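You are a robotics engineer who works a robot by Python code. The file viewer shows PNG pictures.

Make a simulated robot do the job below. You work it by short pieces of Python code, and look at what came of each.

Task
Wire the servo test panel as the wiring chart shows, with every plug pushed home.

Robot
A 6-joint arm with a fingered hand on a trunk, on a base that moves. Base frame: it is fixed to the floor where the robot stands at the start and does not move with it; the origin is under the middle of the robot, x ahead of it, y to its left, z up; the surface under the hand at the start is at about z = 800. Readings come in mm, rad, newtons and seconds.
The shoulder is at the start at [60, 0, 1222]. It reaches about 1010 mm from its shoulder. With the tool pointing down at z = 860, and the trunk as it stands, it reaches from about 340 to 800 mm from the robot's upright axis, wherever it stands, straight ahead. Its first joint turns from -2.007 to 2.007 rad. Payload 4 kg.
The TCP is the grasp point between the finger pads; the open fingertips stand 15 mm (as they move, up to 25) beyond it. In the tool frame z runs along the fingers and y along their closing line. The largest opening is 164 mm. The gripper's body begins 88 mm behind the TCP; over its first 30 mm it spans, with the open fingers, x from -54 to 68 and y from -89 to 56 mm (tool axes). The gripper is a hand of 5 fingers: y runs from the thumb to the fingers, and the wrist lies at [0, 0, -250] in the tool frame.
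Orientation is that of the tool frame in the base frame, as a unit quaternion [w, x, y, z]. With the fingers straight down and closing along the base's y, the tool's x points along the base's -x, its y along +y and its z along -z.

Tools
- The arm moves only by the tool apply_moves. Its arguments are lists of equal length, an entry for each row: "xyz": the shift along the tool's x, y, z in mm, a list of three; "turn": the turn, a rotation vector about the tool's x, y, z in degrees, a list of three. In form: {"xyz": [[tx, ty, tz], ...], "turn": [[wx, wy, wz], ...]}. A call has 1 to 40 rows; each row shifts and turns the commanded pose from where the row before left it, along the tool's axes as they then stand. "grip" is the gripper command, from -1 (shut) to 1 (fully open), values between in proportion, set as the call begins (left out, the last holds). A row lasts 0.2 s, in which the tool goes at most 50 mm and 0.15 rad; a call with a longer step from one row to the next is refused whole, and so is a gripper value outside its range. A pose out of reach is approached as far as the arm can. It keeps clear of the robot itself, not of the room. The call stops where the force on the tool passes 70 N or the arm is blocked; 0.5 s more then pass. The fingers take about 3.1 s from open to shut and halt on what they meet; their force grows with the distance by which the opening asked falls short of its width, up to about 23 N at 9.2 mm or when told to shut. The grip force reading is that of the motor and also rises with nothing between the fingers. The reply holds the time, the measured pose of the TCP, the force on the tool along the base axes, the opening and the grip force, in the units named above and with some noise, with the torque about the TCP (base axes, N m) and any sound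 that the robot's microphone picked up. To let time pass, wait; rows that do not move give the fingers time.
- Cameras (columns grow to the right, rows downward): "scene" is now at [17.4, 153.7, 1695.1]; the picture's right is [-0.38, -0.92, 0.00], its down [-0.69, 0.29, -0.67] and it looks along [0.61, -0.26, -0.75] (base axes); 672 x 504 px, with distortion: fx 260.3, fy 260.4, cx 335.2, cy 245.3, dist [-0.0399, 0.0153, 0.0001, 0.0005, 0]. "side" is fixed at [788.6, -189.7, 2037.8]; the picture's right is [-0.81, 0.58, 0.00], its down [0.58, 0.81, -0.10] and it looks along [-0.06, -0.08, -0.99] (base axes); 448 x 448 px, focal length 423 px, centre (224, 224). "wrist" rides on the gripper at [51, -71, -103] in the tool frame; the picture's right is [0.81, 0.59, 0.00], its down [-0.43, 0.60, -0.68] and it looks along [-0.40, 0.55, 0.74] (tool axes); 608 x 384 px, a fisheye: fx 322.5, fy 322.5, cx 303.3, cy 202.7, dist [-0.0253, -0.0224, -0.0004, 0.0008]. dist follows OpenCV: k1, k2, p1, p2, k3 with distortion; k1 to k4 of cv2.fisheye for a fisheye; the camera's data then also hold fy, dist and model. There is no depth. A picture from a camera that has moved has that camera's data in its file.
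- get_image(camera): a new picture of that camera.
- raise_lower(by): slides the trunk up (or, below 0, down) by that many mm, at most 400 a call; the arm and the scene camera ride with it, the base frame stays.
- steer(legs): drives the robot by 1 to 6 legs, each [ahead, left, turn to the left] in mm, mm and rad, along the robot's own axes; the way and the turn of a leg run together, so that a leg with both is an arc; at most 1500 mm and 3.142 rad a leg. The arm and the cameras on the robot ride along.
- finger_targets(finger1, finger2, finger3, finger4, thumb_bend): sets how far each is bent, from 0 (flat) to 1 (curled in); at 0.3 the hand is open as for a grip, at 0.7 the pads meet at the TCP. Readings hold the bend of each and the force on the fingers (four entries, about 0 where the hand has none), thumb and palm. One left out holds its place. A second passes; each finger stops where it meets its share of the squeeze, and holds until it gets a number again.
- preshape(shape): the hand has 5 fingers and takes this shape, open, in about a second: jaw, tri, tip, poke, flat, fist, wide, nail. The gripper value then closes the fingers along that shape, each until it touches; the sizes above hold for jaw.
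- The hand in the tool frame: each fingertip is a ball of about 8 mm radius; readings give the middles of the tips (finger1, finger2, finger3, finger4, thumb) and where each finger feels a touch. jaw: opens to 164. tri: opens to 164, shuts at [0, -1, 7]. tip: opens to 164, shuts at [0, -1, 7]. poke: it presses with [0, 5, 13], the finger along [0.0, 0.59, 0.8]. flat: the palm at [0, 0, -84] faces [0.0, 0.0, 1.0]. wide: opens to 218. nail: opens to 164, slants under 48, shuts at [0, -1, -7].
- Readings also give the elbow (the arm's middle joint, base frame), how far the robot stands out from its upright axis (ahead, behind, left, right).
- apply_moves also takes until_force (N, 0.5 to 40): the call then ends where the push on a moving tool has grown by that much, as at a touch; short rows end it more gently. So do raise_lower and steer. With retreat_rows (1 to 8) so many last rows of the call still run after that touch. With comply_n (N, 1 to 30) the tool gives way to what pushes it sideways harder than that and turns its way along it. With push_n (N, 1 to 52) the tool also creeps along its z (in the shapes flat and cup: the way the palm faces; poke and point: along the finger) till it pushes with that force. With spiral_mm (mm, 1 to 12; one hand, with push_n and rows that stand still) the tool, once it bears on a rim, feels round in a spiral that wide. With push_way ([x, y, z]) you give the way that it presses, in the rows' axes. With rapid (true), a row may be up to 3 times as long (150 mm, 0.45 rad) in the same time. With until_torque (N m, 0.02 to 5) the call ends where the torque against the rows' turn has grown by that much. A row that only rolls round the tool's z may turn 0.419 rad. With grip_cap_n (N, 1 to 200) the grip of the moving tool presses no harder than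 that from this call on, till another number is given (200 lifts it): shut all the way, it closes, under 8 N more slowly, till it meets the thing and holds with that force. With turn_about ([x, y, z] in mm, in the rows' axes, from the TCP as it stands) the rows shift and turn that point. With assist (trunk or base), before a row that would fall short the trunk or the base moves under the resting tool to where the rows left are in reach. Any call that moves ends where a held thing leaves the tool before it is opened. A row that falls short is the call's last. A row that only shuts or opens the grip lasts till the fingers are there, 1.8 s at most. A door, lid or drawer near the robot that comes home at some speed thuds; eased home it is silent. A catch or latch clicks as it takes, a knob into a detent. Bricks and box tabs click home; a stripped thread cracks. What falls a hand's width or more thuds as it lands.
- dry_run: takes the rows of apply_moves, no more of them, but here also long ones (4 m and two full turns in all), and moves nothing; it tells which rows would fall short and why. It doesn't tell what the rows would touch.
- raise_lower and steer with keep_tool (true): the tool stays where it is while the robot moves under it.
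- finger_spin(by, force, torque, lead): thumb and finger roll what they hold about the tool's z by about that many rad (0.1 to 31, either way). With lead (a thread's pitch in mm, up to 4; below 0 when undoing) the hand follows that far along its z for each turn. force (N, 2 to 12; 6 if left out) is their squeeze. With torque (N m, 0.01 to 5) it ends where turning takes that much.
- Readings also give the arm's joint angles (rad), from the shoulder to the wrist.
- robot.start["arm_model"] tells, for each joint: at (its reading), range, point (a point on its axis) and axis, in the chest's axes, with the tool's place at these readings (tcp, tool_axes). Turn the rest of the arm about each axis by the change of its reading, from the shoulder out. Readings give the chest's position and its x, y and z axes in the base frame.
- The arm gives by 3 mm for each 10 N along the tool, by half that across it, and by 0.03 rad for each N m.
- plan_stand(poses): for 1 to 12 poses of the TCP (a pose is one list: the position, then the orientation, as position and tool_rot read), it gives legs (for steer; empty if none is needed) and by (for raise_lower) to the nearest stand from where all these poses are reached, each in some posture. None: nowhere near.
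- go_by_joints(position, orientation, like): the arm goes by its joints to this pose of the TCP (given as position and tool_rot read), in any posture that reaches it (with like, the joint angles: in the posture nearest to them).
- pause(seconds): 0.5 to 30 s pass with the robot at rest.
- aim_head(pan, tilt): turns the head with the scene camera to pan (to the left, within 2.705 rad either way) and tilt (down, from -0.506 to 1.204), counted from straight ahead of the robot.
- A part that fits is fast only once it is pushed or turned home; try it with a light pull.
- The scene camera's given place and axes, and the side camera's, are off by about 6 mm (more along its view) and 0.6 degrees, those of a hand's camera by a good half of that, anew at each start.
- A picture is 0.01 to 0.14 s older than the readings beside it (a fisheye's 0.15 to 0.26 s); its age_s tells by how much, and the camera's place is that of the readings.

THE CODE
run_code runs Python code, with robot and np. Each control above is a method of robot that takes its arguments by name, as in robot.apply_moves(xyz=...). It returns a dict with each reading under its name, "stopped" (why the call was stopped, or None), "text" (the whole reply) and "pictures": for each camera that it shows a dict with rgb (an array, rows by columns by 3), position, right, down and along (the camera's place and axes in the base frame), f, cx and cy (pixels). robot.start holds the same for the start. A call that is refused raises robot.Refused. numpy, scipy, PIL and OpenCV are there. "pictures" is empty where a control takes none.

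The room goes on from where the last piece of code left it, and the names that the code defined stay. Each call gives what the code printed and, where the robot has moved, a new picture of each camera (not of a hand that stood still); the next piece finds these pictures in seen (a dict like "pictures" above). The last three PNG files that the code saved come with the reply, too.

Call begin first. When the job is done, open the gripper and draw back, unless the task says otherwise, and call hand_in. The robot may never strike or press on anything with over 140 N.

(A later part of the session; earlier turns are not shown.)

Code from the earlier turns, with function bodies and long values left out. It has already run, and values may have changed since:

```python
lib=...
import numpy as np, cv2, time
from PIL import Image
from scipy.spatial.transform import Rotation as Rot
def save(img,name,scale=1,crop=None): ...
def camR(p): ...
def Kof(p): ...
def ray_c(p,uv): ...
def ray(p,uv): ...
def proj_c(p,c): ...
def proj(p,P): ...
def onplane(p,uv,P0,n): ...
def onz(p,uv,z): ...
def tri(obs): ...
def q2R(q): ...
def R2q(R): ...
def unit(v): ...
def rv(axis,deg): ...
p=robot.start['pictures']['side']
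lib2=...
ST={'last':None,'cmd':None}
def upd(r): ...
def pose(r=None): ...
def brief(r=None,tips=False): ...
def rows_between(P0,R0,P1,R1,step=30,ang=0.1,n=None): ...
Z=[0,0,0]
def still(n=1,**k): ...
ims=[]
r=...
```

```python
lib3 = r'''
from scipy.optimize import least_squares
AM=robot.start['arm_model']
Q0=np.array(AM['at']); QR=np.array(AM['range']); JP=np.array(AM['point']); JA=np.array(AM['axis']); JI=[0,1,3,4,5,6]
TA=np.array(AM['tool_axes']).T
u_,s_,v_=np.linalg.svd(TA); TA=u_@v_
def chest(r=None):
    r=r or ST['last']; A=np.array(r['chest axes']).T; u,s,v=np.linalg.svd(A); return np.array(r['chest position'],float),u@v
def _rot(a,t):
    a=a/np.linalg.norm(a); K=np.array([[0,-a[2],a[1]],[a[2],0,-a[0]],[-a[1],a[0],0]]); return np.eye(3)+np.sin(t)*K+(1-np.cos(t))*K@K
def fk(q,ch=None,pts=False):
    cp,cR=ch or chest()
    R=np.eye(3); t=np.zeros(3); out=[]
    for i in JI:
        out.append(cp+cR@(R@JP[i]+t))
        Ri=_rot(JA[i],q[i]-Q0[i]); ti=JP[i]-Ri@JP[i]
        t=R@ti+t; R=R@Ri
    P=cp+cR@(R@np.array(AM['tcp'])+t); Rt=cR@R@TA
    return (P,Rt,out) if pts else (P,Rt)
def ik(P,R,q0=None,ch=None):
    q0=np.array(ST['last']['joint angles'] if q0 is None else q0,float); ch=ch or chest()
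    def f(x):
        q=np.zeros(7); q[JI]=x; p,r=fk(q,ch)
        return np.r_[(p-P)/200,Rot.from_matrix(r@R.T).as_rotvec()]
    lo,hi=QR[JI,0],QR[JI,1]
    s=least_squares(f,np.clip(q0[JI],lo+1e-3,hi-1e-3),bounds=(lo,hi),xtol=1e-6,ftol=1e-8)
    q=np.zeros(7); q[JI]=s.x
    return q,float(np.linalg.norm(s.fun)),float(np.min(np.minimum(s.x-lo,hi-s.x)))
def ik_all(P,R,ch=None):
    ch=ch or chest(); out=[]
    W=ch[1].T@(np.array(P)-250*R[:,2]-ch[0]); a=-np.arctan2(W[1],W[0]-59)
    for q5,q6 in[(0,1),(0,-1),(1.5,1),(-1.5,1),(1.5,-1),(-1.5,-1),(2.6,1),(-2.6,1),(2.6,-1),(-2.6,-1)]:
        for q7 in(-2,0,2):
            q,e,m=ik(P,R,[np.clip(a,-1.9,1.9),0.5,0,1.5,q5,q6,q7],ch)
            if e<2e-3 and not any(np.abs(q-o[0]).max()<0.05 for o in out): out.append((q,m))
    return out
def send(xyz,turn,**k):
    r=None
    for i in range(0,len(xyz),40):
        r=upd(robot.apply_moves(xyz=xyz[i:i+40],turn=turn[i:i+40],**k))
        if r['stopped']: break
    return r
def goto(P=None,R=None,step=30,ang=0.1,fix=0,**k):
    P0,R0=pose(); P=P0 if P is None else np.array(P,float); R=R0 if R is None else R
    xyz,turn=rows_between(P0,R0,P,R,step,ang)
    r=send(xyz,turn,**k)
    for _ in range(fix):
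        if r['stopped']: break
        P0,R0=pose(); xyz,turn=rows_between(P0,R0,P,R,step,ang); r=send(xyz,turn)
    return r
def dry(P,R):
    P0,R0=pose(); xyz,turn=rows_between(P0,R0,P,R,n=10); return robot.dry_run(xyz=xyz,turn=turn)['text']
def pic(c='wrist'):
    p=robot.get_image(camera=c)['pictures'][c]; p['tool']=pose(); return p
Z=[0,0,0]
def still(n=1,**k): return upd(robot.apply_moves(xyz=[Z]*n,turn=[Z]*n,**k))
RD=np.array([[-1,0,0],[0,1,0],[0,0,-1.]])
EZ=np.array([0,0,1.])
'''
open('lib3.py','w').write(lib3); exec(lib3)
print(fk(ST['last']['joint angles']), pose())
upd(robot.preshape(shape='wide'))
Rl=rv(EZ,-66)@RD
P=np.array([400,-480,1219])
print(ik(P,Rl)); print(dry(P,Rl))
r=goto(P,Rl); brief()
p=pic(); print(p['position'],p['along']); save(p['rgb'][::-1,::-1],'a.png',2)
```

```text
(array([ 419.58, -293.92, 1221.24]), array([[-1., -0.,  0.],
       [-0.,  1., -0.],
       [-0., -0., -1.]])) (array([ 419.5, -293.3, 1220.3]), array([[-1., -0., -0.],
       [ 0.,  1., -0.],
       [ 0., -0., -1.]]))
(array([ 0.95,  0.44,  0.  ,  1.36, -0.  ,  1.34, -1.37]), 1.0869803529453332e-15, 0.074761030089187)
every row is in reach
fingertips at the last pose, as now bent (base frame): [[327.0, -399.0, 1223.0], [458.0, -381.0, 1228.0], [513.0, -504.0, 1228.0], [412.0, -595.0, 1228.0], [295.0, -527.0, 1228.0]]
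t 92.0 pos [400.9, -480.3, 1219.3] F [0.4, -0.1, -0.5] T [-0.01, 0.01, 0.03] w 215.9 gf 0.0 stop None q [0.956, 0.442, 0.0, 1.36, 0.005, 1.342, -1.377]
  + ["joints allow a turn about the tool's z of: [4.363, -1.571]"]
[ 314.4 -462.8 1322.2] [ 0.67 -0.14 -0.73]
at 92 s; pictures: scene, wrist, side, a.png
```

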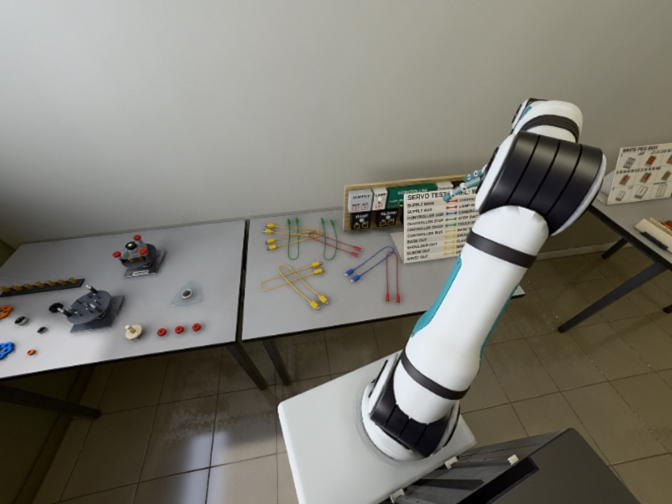

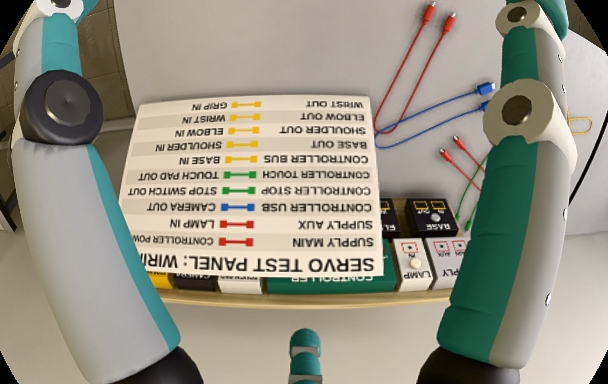

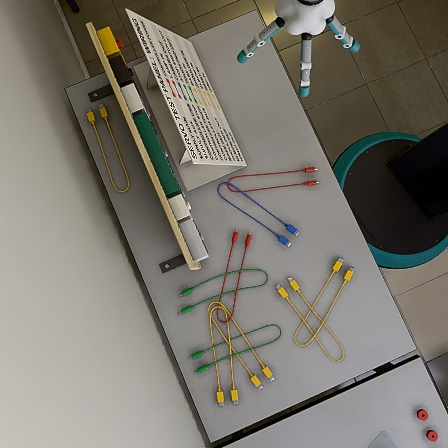

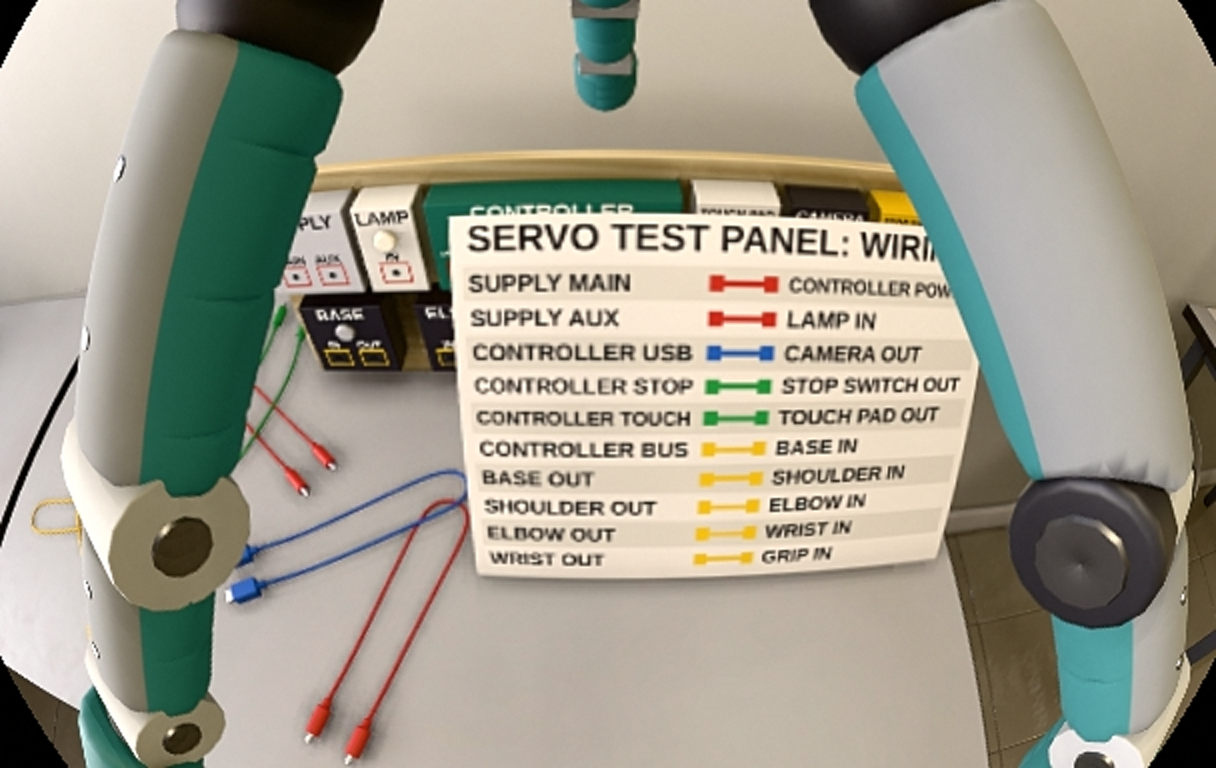

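```python
ps=robot.start['pictures']['side']; pw=p
N_=unit([0.978,-0.209,0]); U_=np.array([-N_[1],N_[0],0]); TB=np.array([N_,U_,EZ]).T
def T(P): return np.array(P,float)@TB
def B(t): return TB@np.array(t,float)
def fl(uv,s=2): return (607-(uv[0]+.5)/s+.5,383-(uv[1]+.5)/s+.5)
def sd(uv,s=3): return ((uv[0]+.5)/s-.5,(uv[1]+.5)/s-.5)
for n,a,b in [('chart TL',(578,490),(448,216)),('chart BL',(740,497),(478,575)),('chart BR',(575,125),(937,561)),('red1 tip',(955,508),(348,763)),('red2tip',(958,548),(307,741))]:
    X,e=tri([(ps,sd(a)),(pw,fl(b))]); print(n,T(X),e)
sc=seen['scene']; save(sc['rgb'],'a.png',6,(330,165,500,275))
save(ps['rgb'],'b.png',6,(70,0,270,290))
```

```text
chart TL [ 781.87 -271.23 1068.26] [0.2513681575846654, 0.36964530404596807]
chart BL [ 629.79 -270.02  802.49] [0.0568710581161435, 0.1173383001172204]
chart BR [ 626.56 -696.55  799.11] [0.8487057761839756, 1.1909838050379178]
red1 tip [ 441.45 -174.88  806.68] [0.5157378251158791, 0.837888753168646]
red2tip [ 454.67 -136.41  807.73] [0.028022932404492634, 0.06932302762268883]
at 92 s; pictures: a.png, b.png
```

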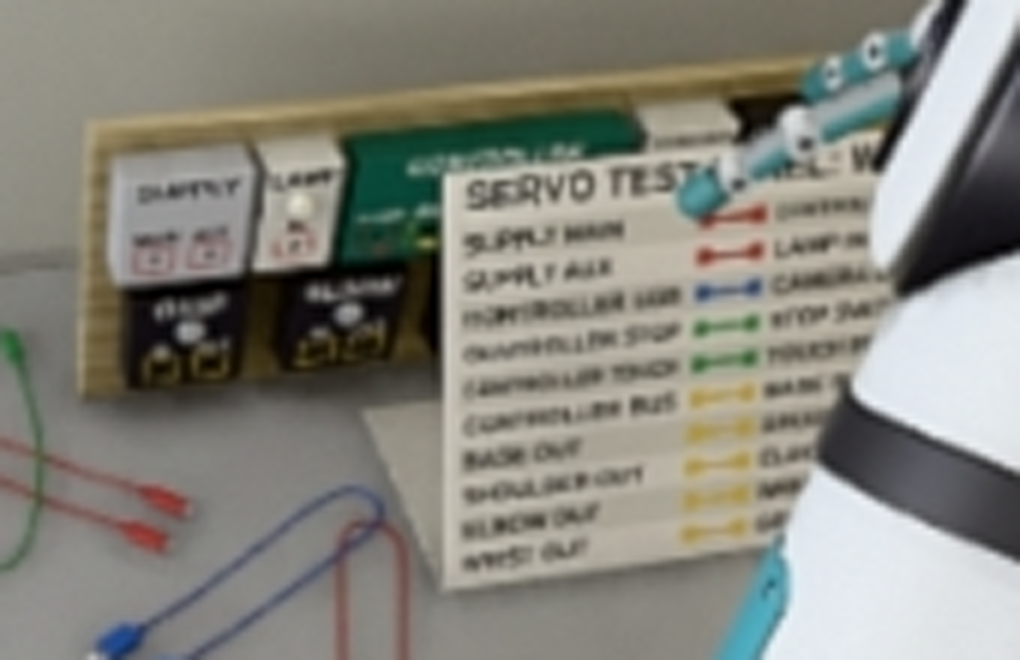

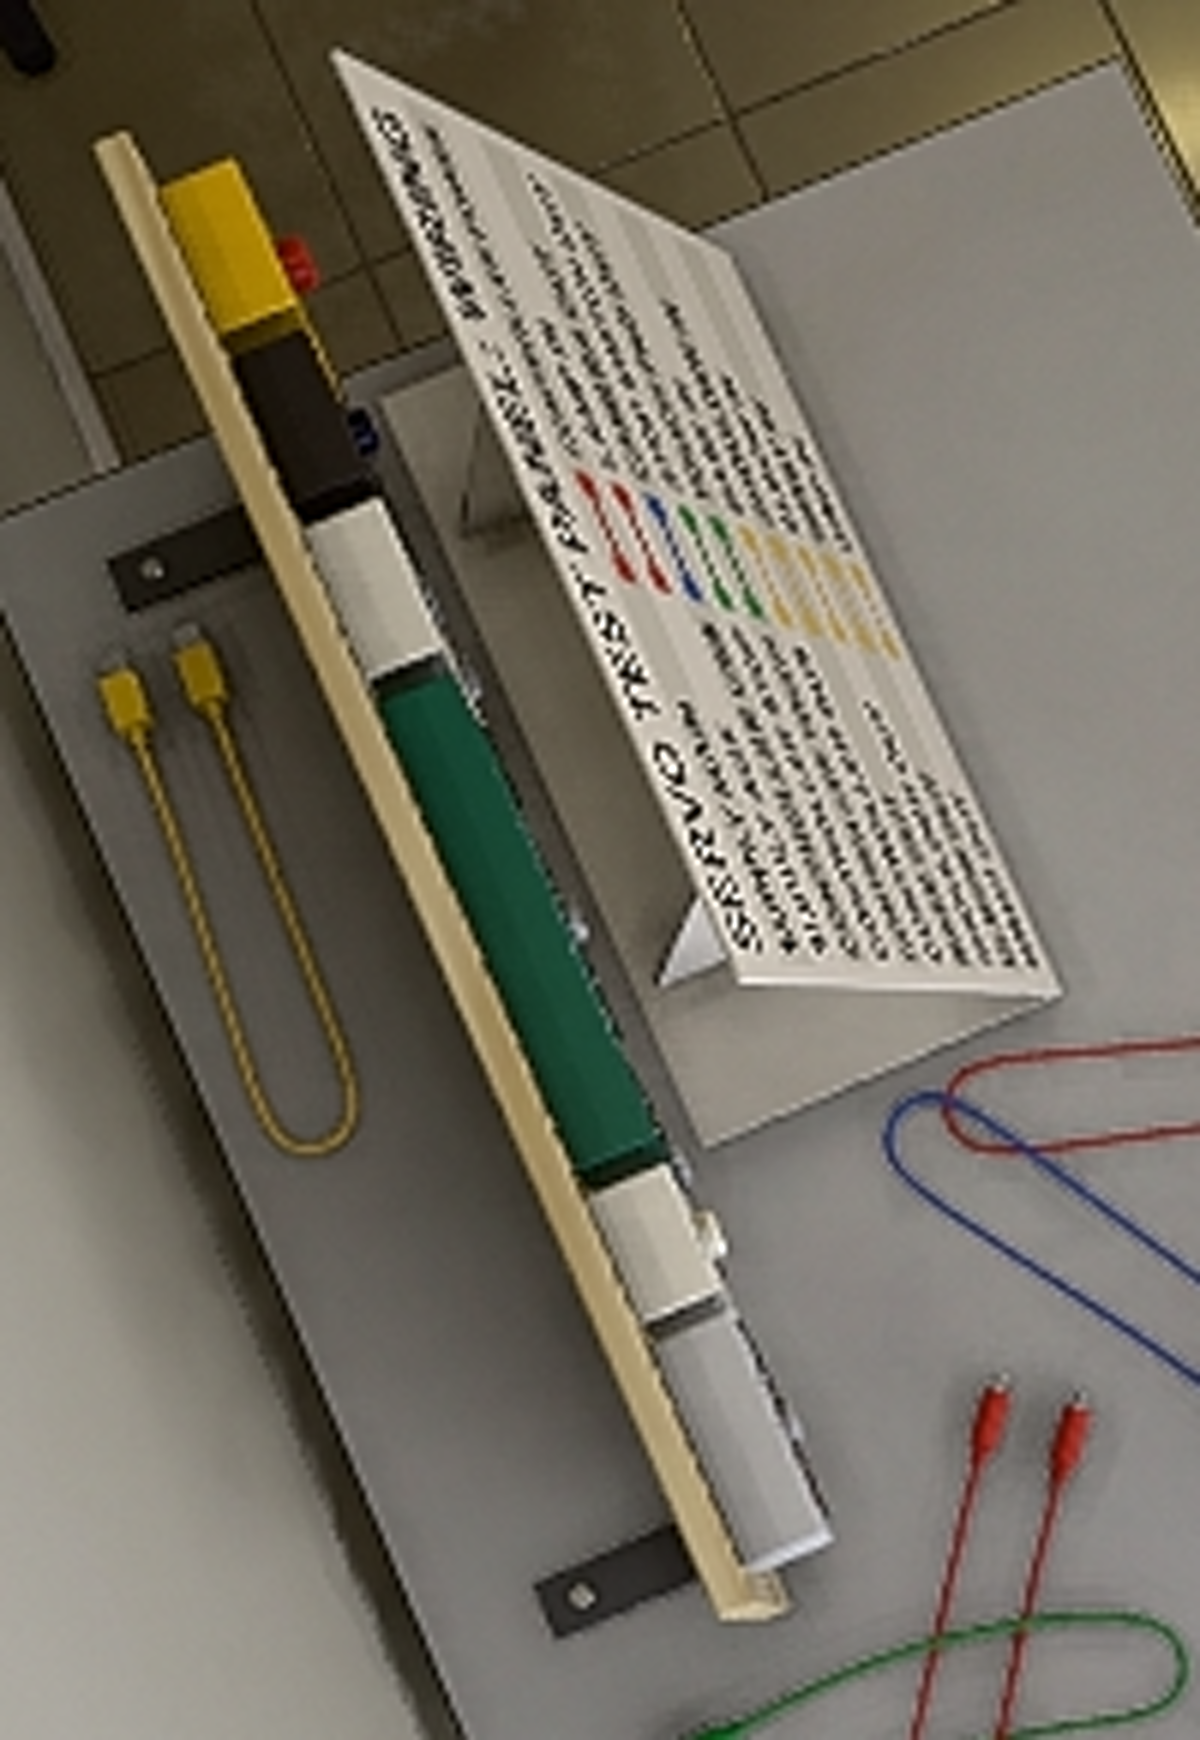

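```python
upd(robot.aim_head(pan=0.45,tilt=0.85)); p1=pic('scene'); save(p1['rgb'],'a.png',2)
upd(robot.aim_head(pan=-1.5,tilt=0.7)); p2=pic('scene'); save(p2['rgb'],'b.png',2)
def ortho(p,O,ex,ey,w,h,res=1.0):
    xs=np.arange(0,w,1/res); ys=np.arange(0,h,1/res); X,Y=np.meshgrid(xs,ys)
    P=np.array(O,float)+X.reshape(-1,1)*np.array(ex)+Y.reshape(-1,1)*np.array(ey)
    uv=proj(p,P).astype(np.float32).reshape(X.shape+(2,))
    return cv2.remap(p['rgb'],uv[...,0],uv[...,1],cv2.INTER_CUBIC)
im=ortho(p1,B([1100,1700,800]),-U_,-N_,2000,800,0.7)
for u in range(-300,1701,100):
    x=int((1700-u)*0.7); cv2.putText(im,str(u),(x-10,12),0,0.35,(255,0,0)); cv2.line(im,(x,14),(x,24),(255,0,0))
for n in range(300,1101,100):
    y=int((1100-n)*0.7); cv2.putText(im,str(n),(0,y),0,0.35,(255,0,0)); cv2.line(im,(25,y),(35,y),(255,0,0))
save(im,'c.png')
upd(robot.aim_head(pan=-0.394,tilt=0.841))
```

```text
at 98 s; pictures: scene, wrist, side, a.png, b.png, c.png
```

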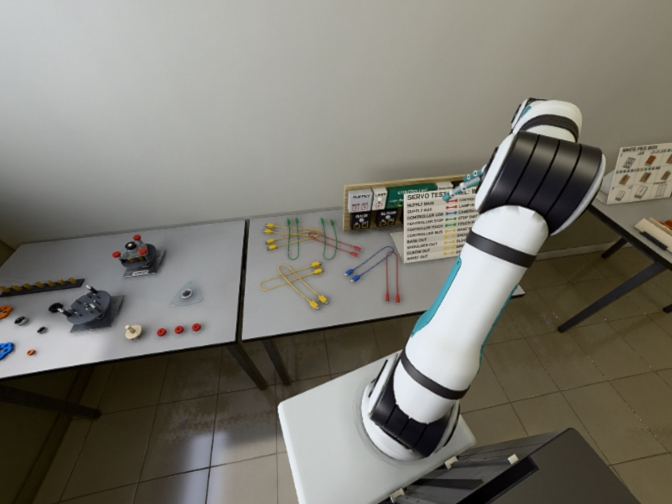

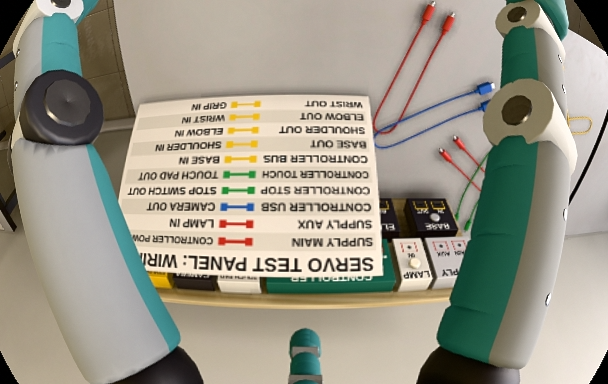

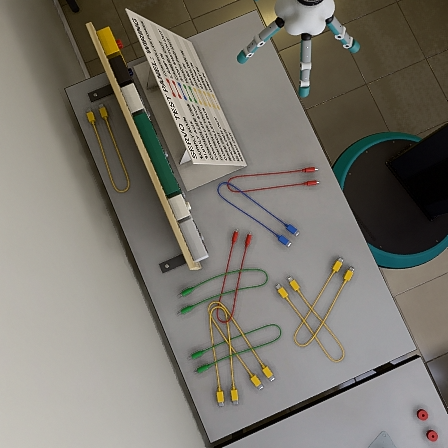

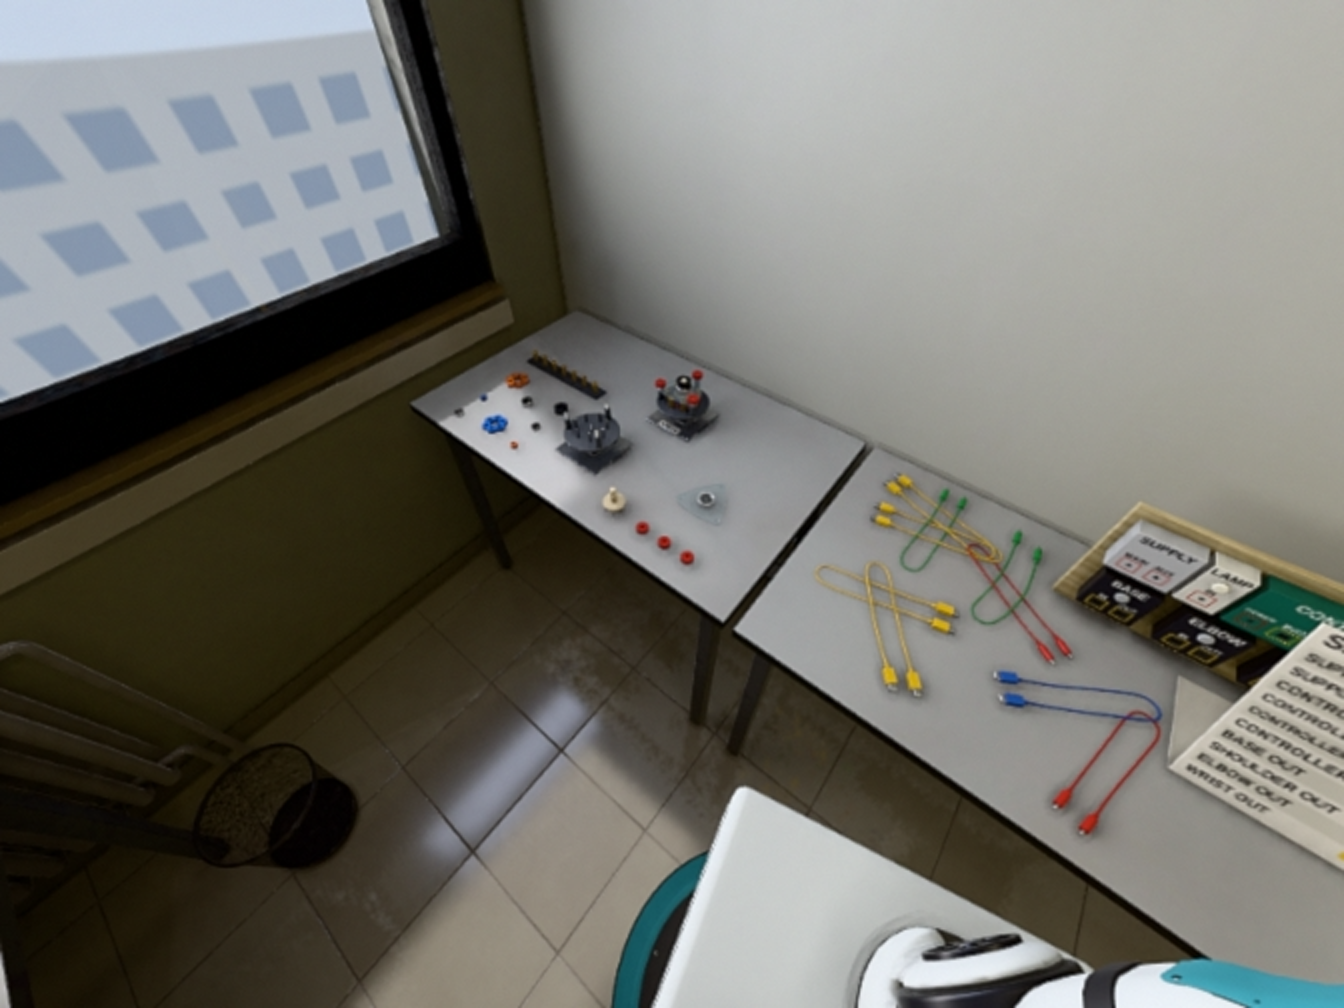

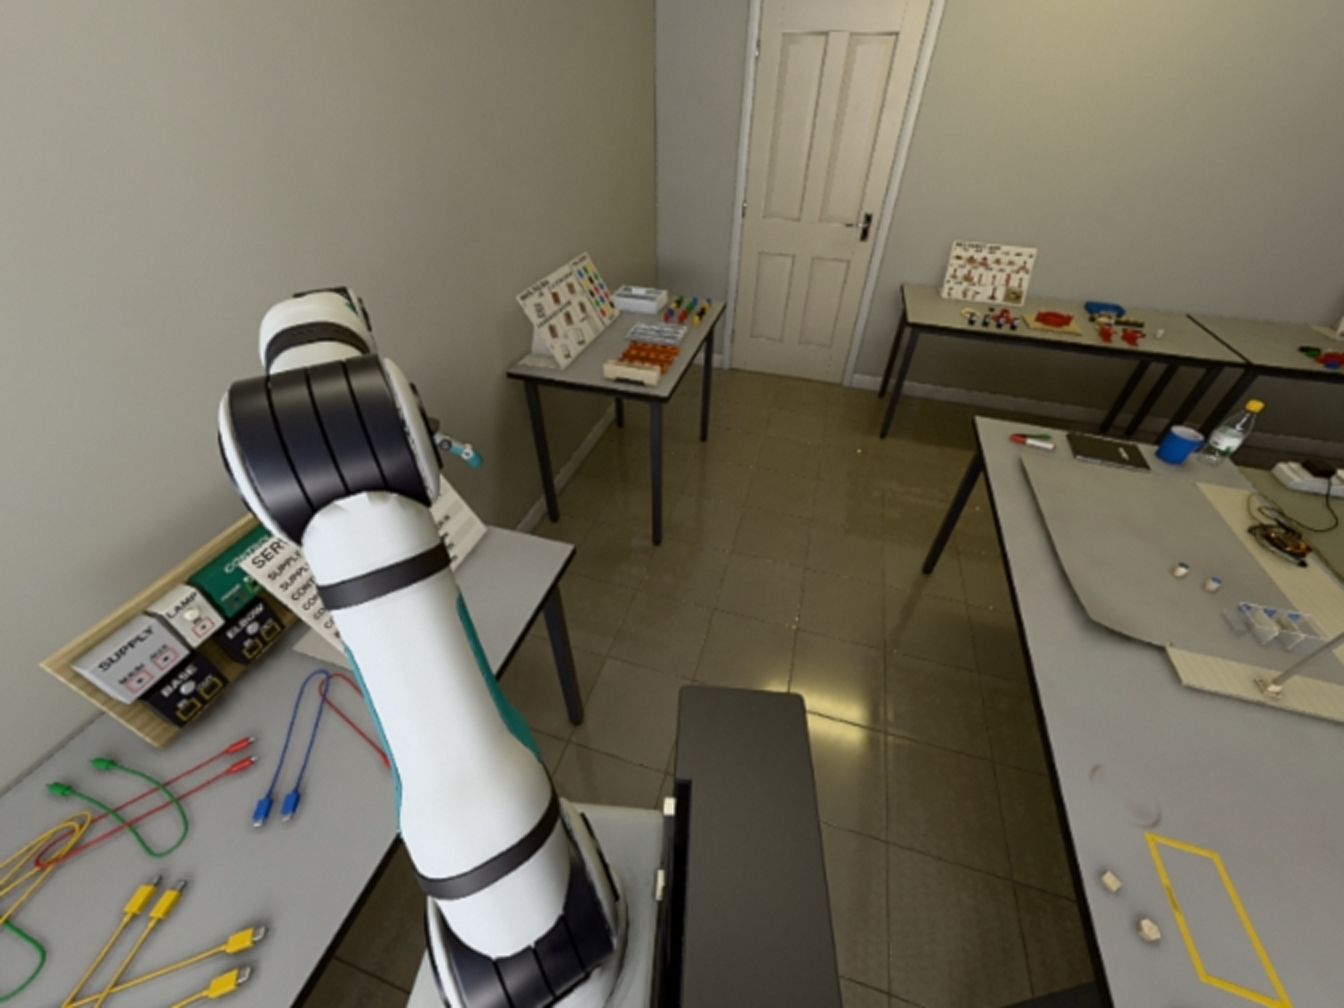

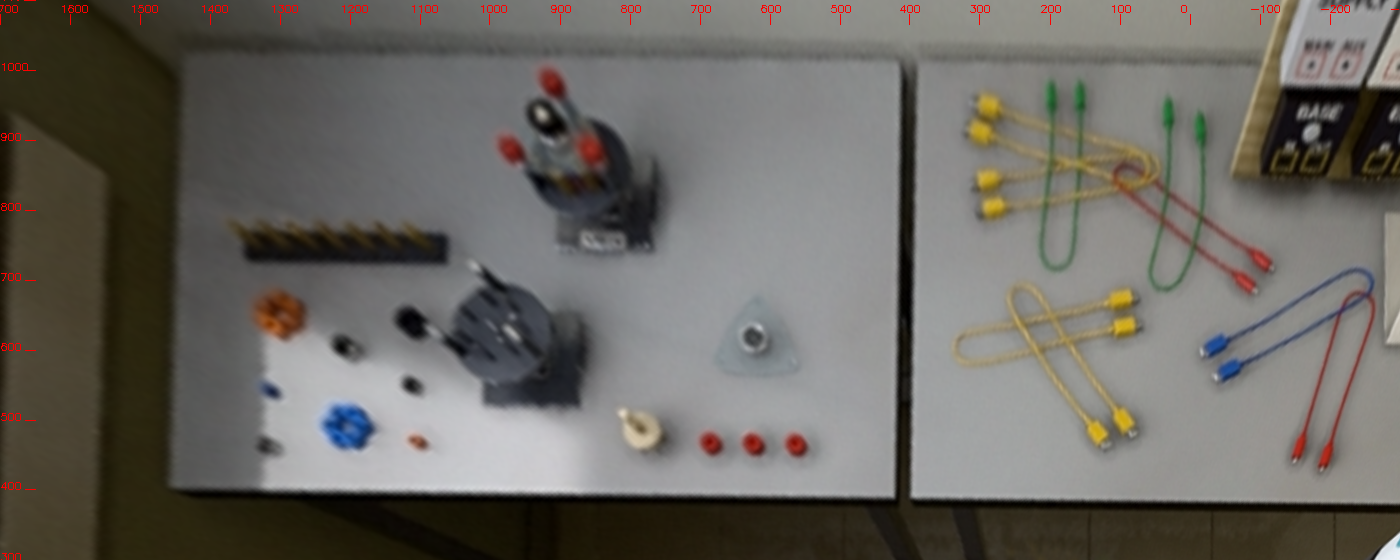

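```python
def az(v): return np.degrees(np.arctan2(v[1],v[0]))
CAMT=np.array([51,-71,-103.]); CAMA=unit([-0.40,0.55,0.74])
def Rlook(a):  # tool down, camera looks to azimuth a (deg, base)
    return rv(EZ,a-az(RD@CAMA))@RD
R1=Rlook(-80); P1=B([700,-100,1180])
print(ik(P1,R1)); print(dry(P1,R1))
goto(P1,R1); brief(); pA=pic(); save(pA['rgb'][::-1,::-1],'a.png',2)
R2=Rlook(-50); P2=B([690,-90,1020])
print(ik(P2,R2)); 
goto(P2,R2); brief(); pB=pic(); save(pB['rgb'][::-1,::-1],'b.png',2)
```

```text
(array([ 0.38,  0.66,  0.  ,  1.12, -0.  ,  1.36,  0.38]), 8.851294564643012e-13, 0.05452268084889167)
every row is in reach
fingertips at the last pose, as now bent (base frame): [[715.0, -139.0, 1190.0], [780.0, -261.0, 1191.0], [684.0, -360.0, 1191.0], [561.0, -298.0, 1190.0], [579.0, -163.0, 1193.0]]
t 101.1 pos [663.1, -244.5, 1182.0] F [-0.2, -0.6, 0.4] T [0.02, 0.03, -0.06] w 215.9 gf 0.1 stop None q [0.386, 0.656, 0.0, 1.121, -0.005, 1.368, 0.382]
  + ["joints allow a turn about the tool's z of: [2.618, -3.316]"]
(array([ 0.37,  0.76,  0.  ,  1.36,  0.  ,  1.02, -0.13]), 3.732634627444233e-11, 0.39600161421320457)
t 102.8 pos [657.2, -232.6, 1018.8] F [0.1, -1.2, -0.1] T [-0.01, 0.0, 0.0] w 215.9 gf 0.1 stop None q [0.374, 0.77, 0.0, 1.353, 0.002, 1.016, -0.131]
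  + ["joints allow a turn about the tool's z of: [3.142, -2.793]"]
at 103 s; pictures: scene, wrist, side, a.png, b.png
```

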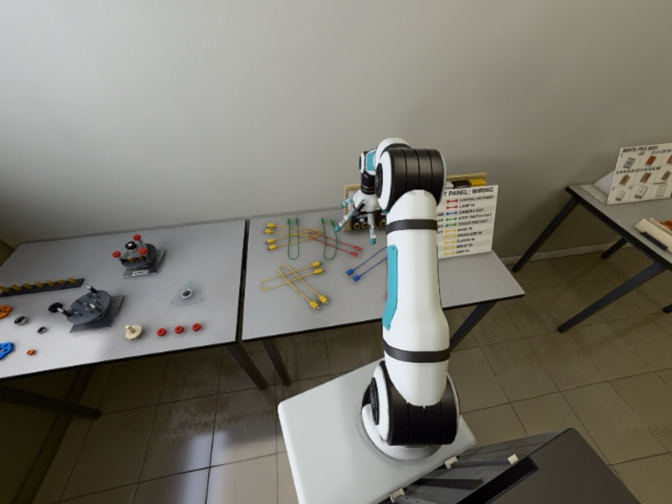

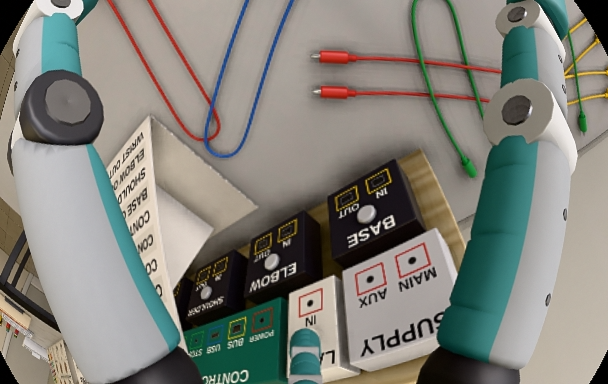

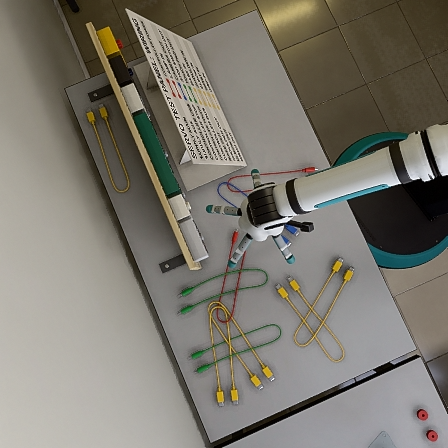

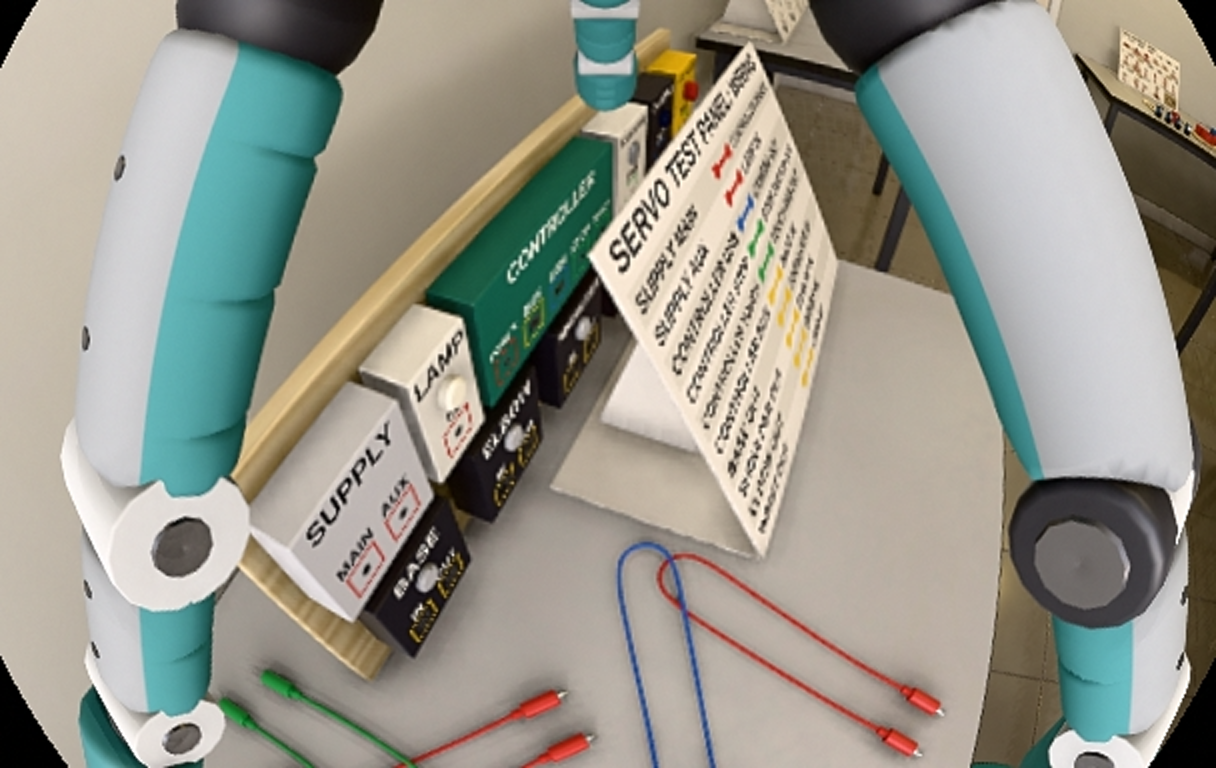

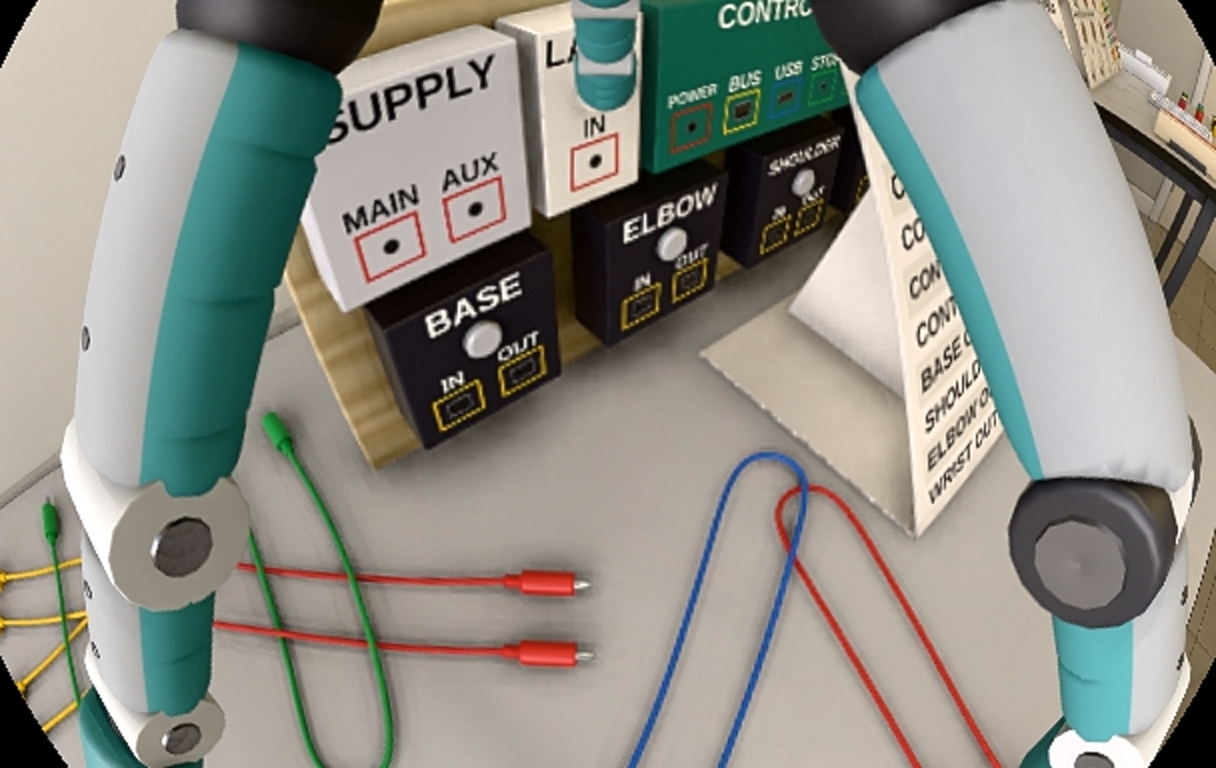

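```python
for n,obs in dict(
 chTL=[(pw,fl((448,216))),(pA,fl((592,255))),(ps,sd((578,490)))],
 chTR=[(pA,fl((750,43))),(ps,sd((378,26)))],
 chBL=[(pw,fl((478,575))),(pA,fl((765,557))),(pB,fl((917,537)))],
 chBack=[(pA,fl((553,486))),(pB,fl((700,355))),(ps,sd((565,572)))],
 rib=[(pA,fl((600,418))),(pB,fl((790,312)))],
 main=[(pw,fl((296,277))),(pA,fl((367,569))),(pB,fl((391,246)))],
 aux=[(pw,fl((332,275))),(pA,fl((404,512))),(pB,fl((475,209)))],
 lamp=[(pw,fl((396,272))),(pA,fl((459,431))),(pB,fl((595,161)))],
 basein=[(pw,fl((338,357))),(pB,fl((459,406)))],
 baseout=[(pw,fl((374,357))),(pB,fl((523,370)))],
 boardBL=[(pA,fl((372,680))),(pB,fl((380,470)))],
 boardTR=[(pA,fl((668,29))),(ps,sd((272,66)))],
 supTL=[(pA,fl((288,546))),(ps,sd((626,770)))],
 redA=[(pA,fl((567,694))),(pB,fl((591,584)))],
 ).items():
    X,e=tri(obs); print(n,T(X),np.round(e,1))
```

```text
chTL [ 779.41 -272.02 1069.14] [0.5 2.8 1.2]
chTR [ 777.39 -691.76 1065.24] [1.3 1.1]
chBL [ 628.12 -272.24  808.77] [0.6 1.5 1.9]
chBack [ 817.76 -270.56  806.87] [2.4 2.  0.6]
rib [ 814.66 -368.4   792.08] [1.3 1.6]
main [833.88 -92.52 973.97] [0.6 1.8 2.9]
aux [ 833.52 -132.19  974.37] [0.6 2.2 3.2]
lamp [ 834.2  -195.99  973.58] [0.8 1.8 2.6]
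basein [ 834.24 -102.28  863.23] [0.7 1.3]
baseout [ 835.48 -143.52  861.97] [0.6 1.1]
boardBL [876.32 -53.08 792.14] [0.7 0.9]
boardTR [ 869.87 -695.3  1063.74] [0.9 0.8]
supTL [ 833.28  -62.72 1049.23] [5.4 2.2]
redA [ 731.78 -111.25  806.44] [0.1 0.2]
at 103 s; pictures: none, as the robot has not moved
```

```python
YAW=np.arctan2(N_[1],N_[0])
def base_pose():
    cp,cR=chest(); return T(cp)[:2], np.arctan2(cR[1,0],cR[0,0])-YAW
def drive_to(n,u,h=0.0,**k):
    cp,cR=chest(); hd=np.arctan2(cR[1,0],cR[0,0]); dh=(YAW+h)-hd
    legs=[]
    if abs(dh)>0.01: legs.append([0,0,float(dh)]); hd+=dh
    d=B([n,u,0])-cp; d=rv(EZ,-np.degrees(hd))@d
    legs.append([float(d[0]),float(d[1]),0])
    r=upd(robot.steer(legs=legs,**k)); print('base',base_pose(),r['stopped']); return r
def chest_at(n,u,z,h=0): return B([n,u,z]), rv(EZ,np.degrees(YAW+h))
def Rt(x=None,y=None,z=None):  # tool axes given in table frame
    if x is None: y=unit(y); z=unit(z); x=np.cross(y,z)
    elif y is None: x=unit(x); z=unit(z); y=np.cross(z,x)
    return TB@np.array([x,y,z]).T
def Rchart(t): 
    t=np.radians(t); return Rt(y=[np.cos(t),0,-np.sin(t)],z=[-np.sin(t),0,-np.cos(t)])
for bn,bu,bz in[(130,-350,1440),(160,-330,1440),(200,-300,1440)]:
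  for P in ([762,-482,1038],[800,-482,1140],[670,-482,1200]):
    print(bn,bu,P,[(np.round(q,2).tolist(),round(m,2)) for q,m in ik_all(B(P),Rchart(22),chest_at(bn,bu,bz))])
goto(B([560,-90,1100]),R2); brief()
upd(robot.raise_lower(by=220)); brief(); print(ST['last']['stands out'])
```

```text
130 -350 [762, -482, 1038] [([0.2, 1.28, 0.0, 1.01, -0.08, 1.23, -0.16], 0.18)]
130 -350 [800, -482, 1140] []
130 -350 [670, -482, 1200] [([0.23, 0.73, 0.0, 1.58, -0.09, 1.21, -0.18], 0.21)]
160 -330 [762, -482, 1038] [([0.23, 1.2, 0.0, 1.16, -0.1, 1.15, -0.18], 0.26)]
160 -330 [800, -482, 1140] [([0.22, 1.11, 0.0, 1.05, -0.08, 1.36, -0.19], 0.05)]
160 -330 [670, -482, 1200] [([0.27, 0.68, 0.0, 1.68, -0.11, 1.16, -0.21], 0.26)]
200 -300 [762, -482, 1038] [([0.3, 1.13, 0.0, 1.32, -0.13, 1.07, -0.21], 0.35)]
200 -300 [800, -482, 1140] [([0.28, 1.01, 0.0, 1.23, -0.11, 1.27, -0.23], 0.14)]
200 -300 [670, -482, 1200] [([0.35, 0.62, 0.0, 1.79, -0.14, 1.1, -0.26], 0.31)]
t 104.5 pos [528.3, -206.8, 1098.1] F [-0.5, 0.2, -0.1] T [0.03, 0.03, -0.02] w 215.9 gf 0.0 stop None q [0.417, 0.333, 0.0, 1.829, 0.002, 0.972, -0.173]
  + ["joints allow a turn about the tool's z of: [3.142, -2.793]"]
t 107.7 pos [528.7, -205.8, 1317.0] F [0.2, -0.2, -0.3] T [0.01, 0.0, 0.04] w 215.9 gf 0.1 stop None q [0.417, 0.335, 0.0, 1.827, 0.002, 0.976, -0.171]
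[651.0, 308.0, 308.0, 318.0]
at 108 s; pictures: scene, wrist, side
```

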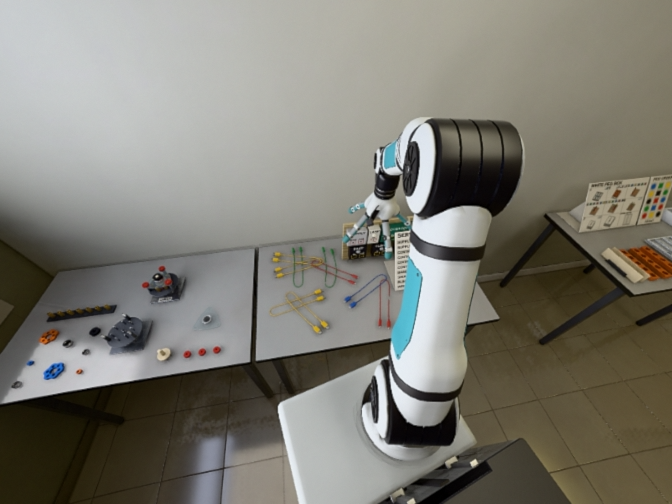

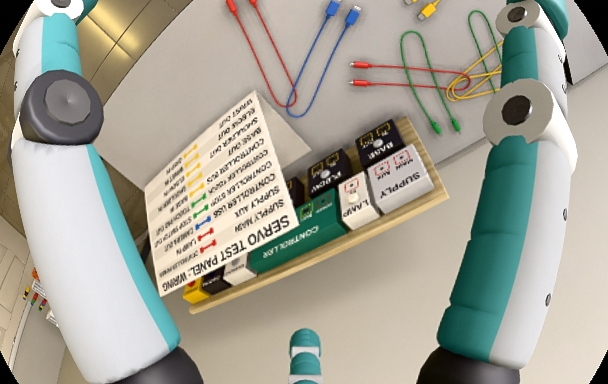

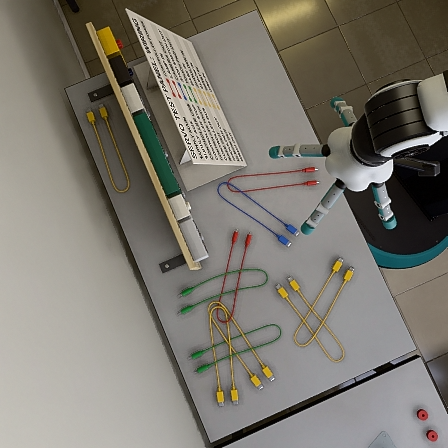

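```python
upd(robot.preshape(shape='tri')); still(1,grip=50/82-1)
drive_to(180,-310); brief()
Rc=Rchart(22); zc=Rc[:,2]
Pedge=B([778,-482,1067])
P=Pedge-zc*60
print(ik(P,Rc),dry(P,Rc))
goto(P,Rc,fix=1); brief(tips=True); print(T(pose()[0]))
pC=pic(); save(pC['rgb'][::-1,::-1],'a.png',2)
```

```text
base (array([ 176.89, -307.62]), np.float64(-0.004414385382912722)) None
t 114.7 pos [579.2, -652.8, 1318.5] F [0.2, -0.3, -0.2] T [0.0, 0.01, -0.04] w 51.4 gf 0.2 stop None q [0.417, 0.332, 0.0, 1.831, 0.002, 0.976, -0.173]
(array([ 0.25,  1.11,  0.  ,  1.1 , -0.1 ,  1.31, -0.22]), 5.921469818691241e-11, 0.10750801182276737) every row is in reach
fingertips at the last pose, as now bent (base frame): [[677.0, -523.0, 1146.0], [708.0, -625.0, 1107.0], [701.0, -663.0, 1107.0], [629.0, -742.0, 1146.0], [650.0, -632.0, 1129.0]]
t 117.2 pos [682.4, -639.0, 1123.1] F [0.3, 0.0, -0.3] T [-0.02, 0.03, 0.0] w 51.4 gf 0.0 stop None q [0.253, 1.091, 0.0, 1.127, -0.099, 1.293, -0.213]
  bend [0.0, 0.58, 0.58, 0.0, 0.57] ff [0.0, 0.1, 0.0, 0.1, 0.1, 0.0] tips [[112.5, -35.9, -10.4], [18.5, 25.7, 5.5], [-19.1, 27.4, 5.3], [-112.5, -37.8, -11.6], [0.5, -33.2, 6.2]]
  + ["joints allow a turn about the tool's z of: [3.142, -2.793]"]
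[ 800.87 -482.28 1123.1 ]
at 117 s; pictures: scene, wrist, side, a.png
```

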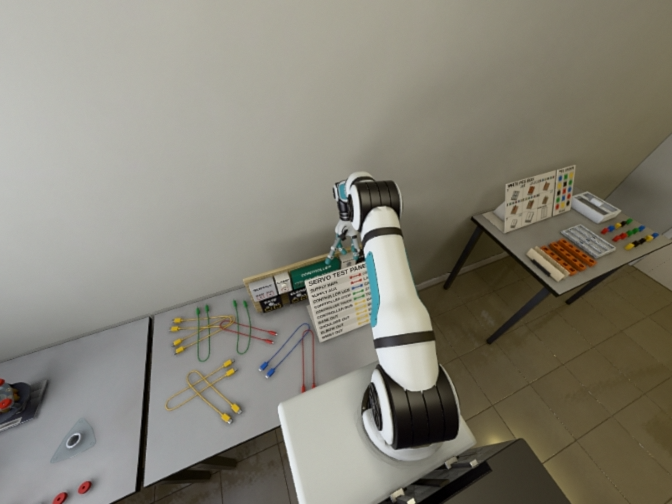

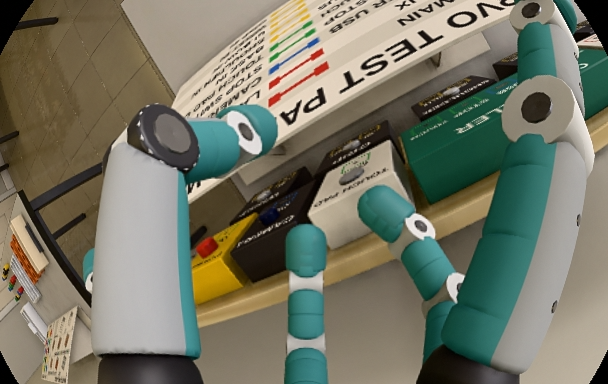

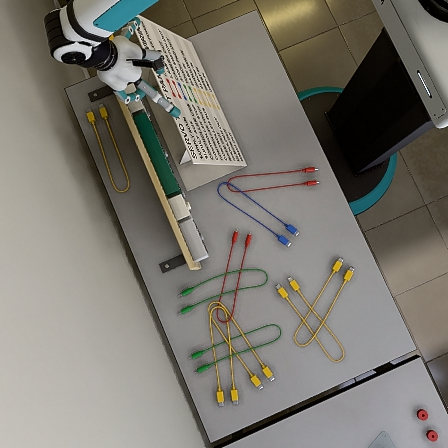

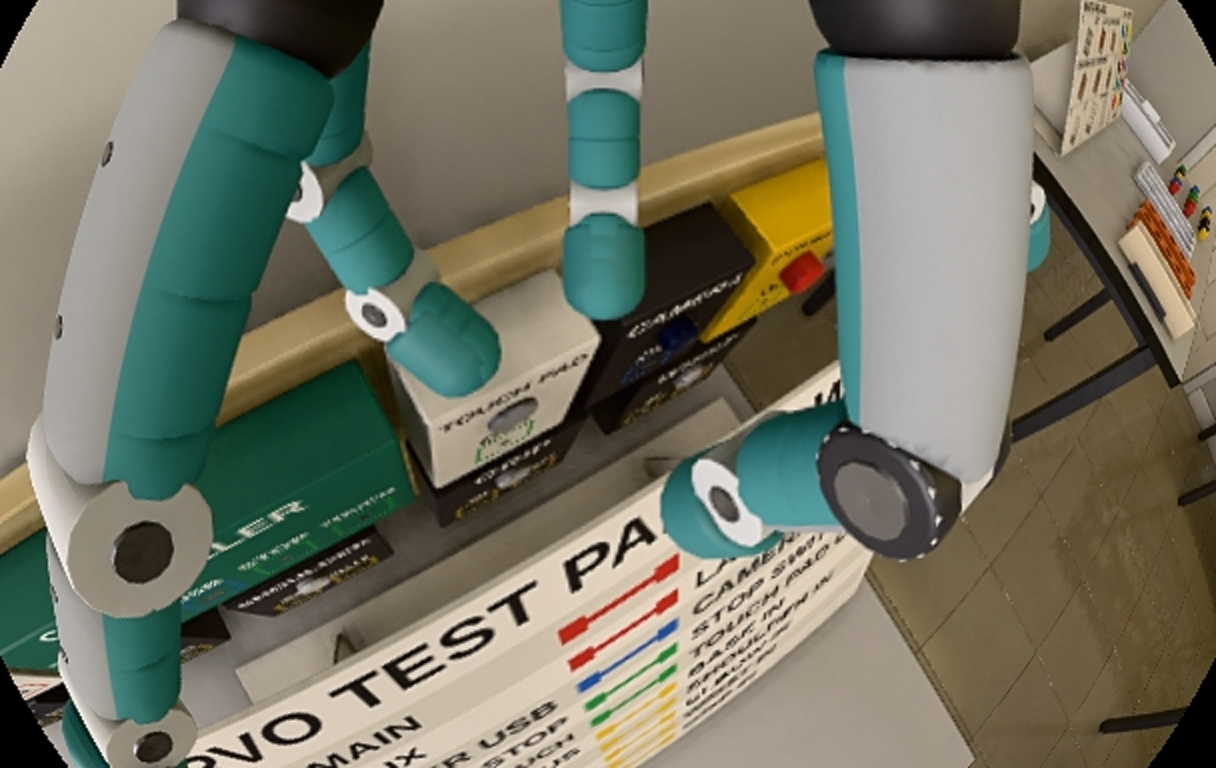

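```python
for uv in [(300,685),(450,595),(600,510),(820,375)]:
    print(T(onz(pC,fl(uv),1067)[0]))
Pg=B([778-0.5*32,-482,1067-0.866*32])
P0=Pedge-zc*20
still(1,grip=44/82-1)
r=goto(Pg,Rc,step=10,until_force=4); brief(tips=True); print(T(pose()[0]))
```

```text
[ 780.45 -382.94 1067.  ]
[ 782.63 -433.73 1067.  ]
[ 781.6  -482.67 1067.  ]
[ 778.58 -574.98 1067.  ]
t 122.5 pos [643.1, -631.7, 1038.1] F [0.1, 0.2, -0.5] T [0.0, -0.01, 0.0] w 45.1 gf 0.1 stop None q [0.272, 1.162, 0.0, 1.244, -0.113, 1.105, -0.206]
  bend [0.03, 0.59, 0.6, 0.0, 0.59] ff [0.0, 0.1, 0.0, 0.1, 0.0, 0.1] tips [[110.6, -34.4, -8.0], [16.3, 24.3, 6.1], [-18.9, 24.3, 6.0], [-111.8, -36.7, -9.6], [0.5, -29.6, 5.6]]
  + ["joints allow a turn about the tool's z of: [3.142, -2.793]"]
[ 760.91 -483.35 1038.1 ]
at 123 s; pictures: scene, wrist, side
```

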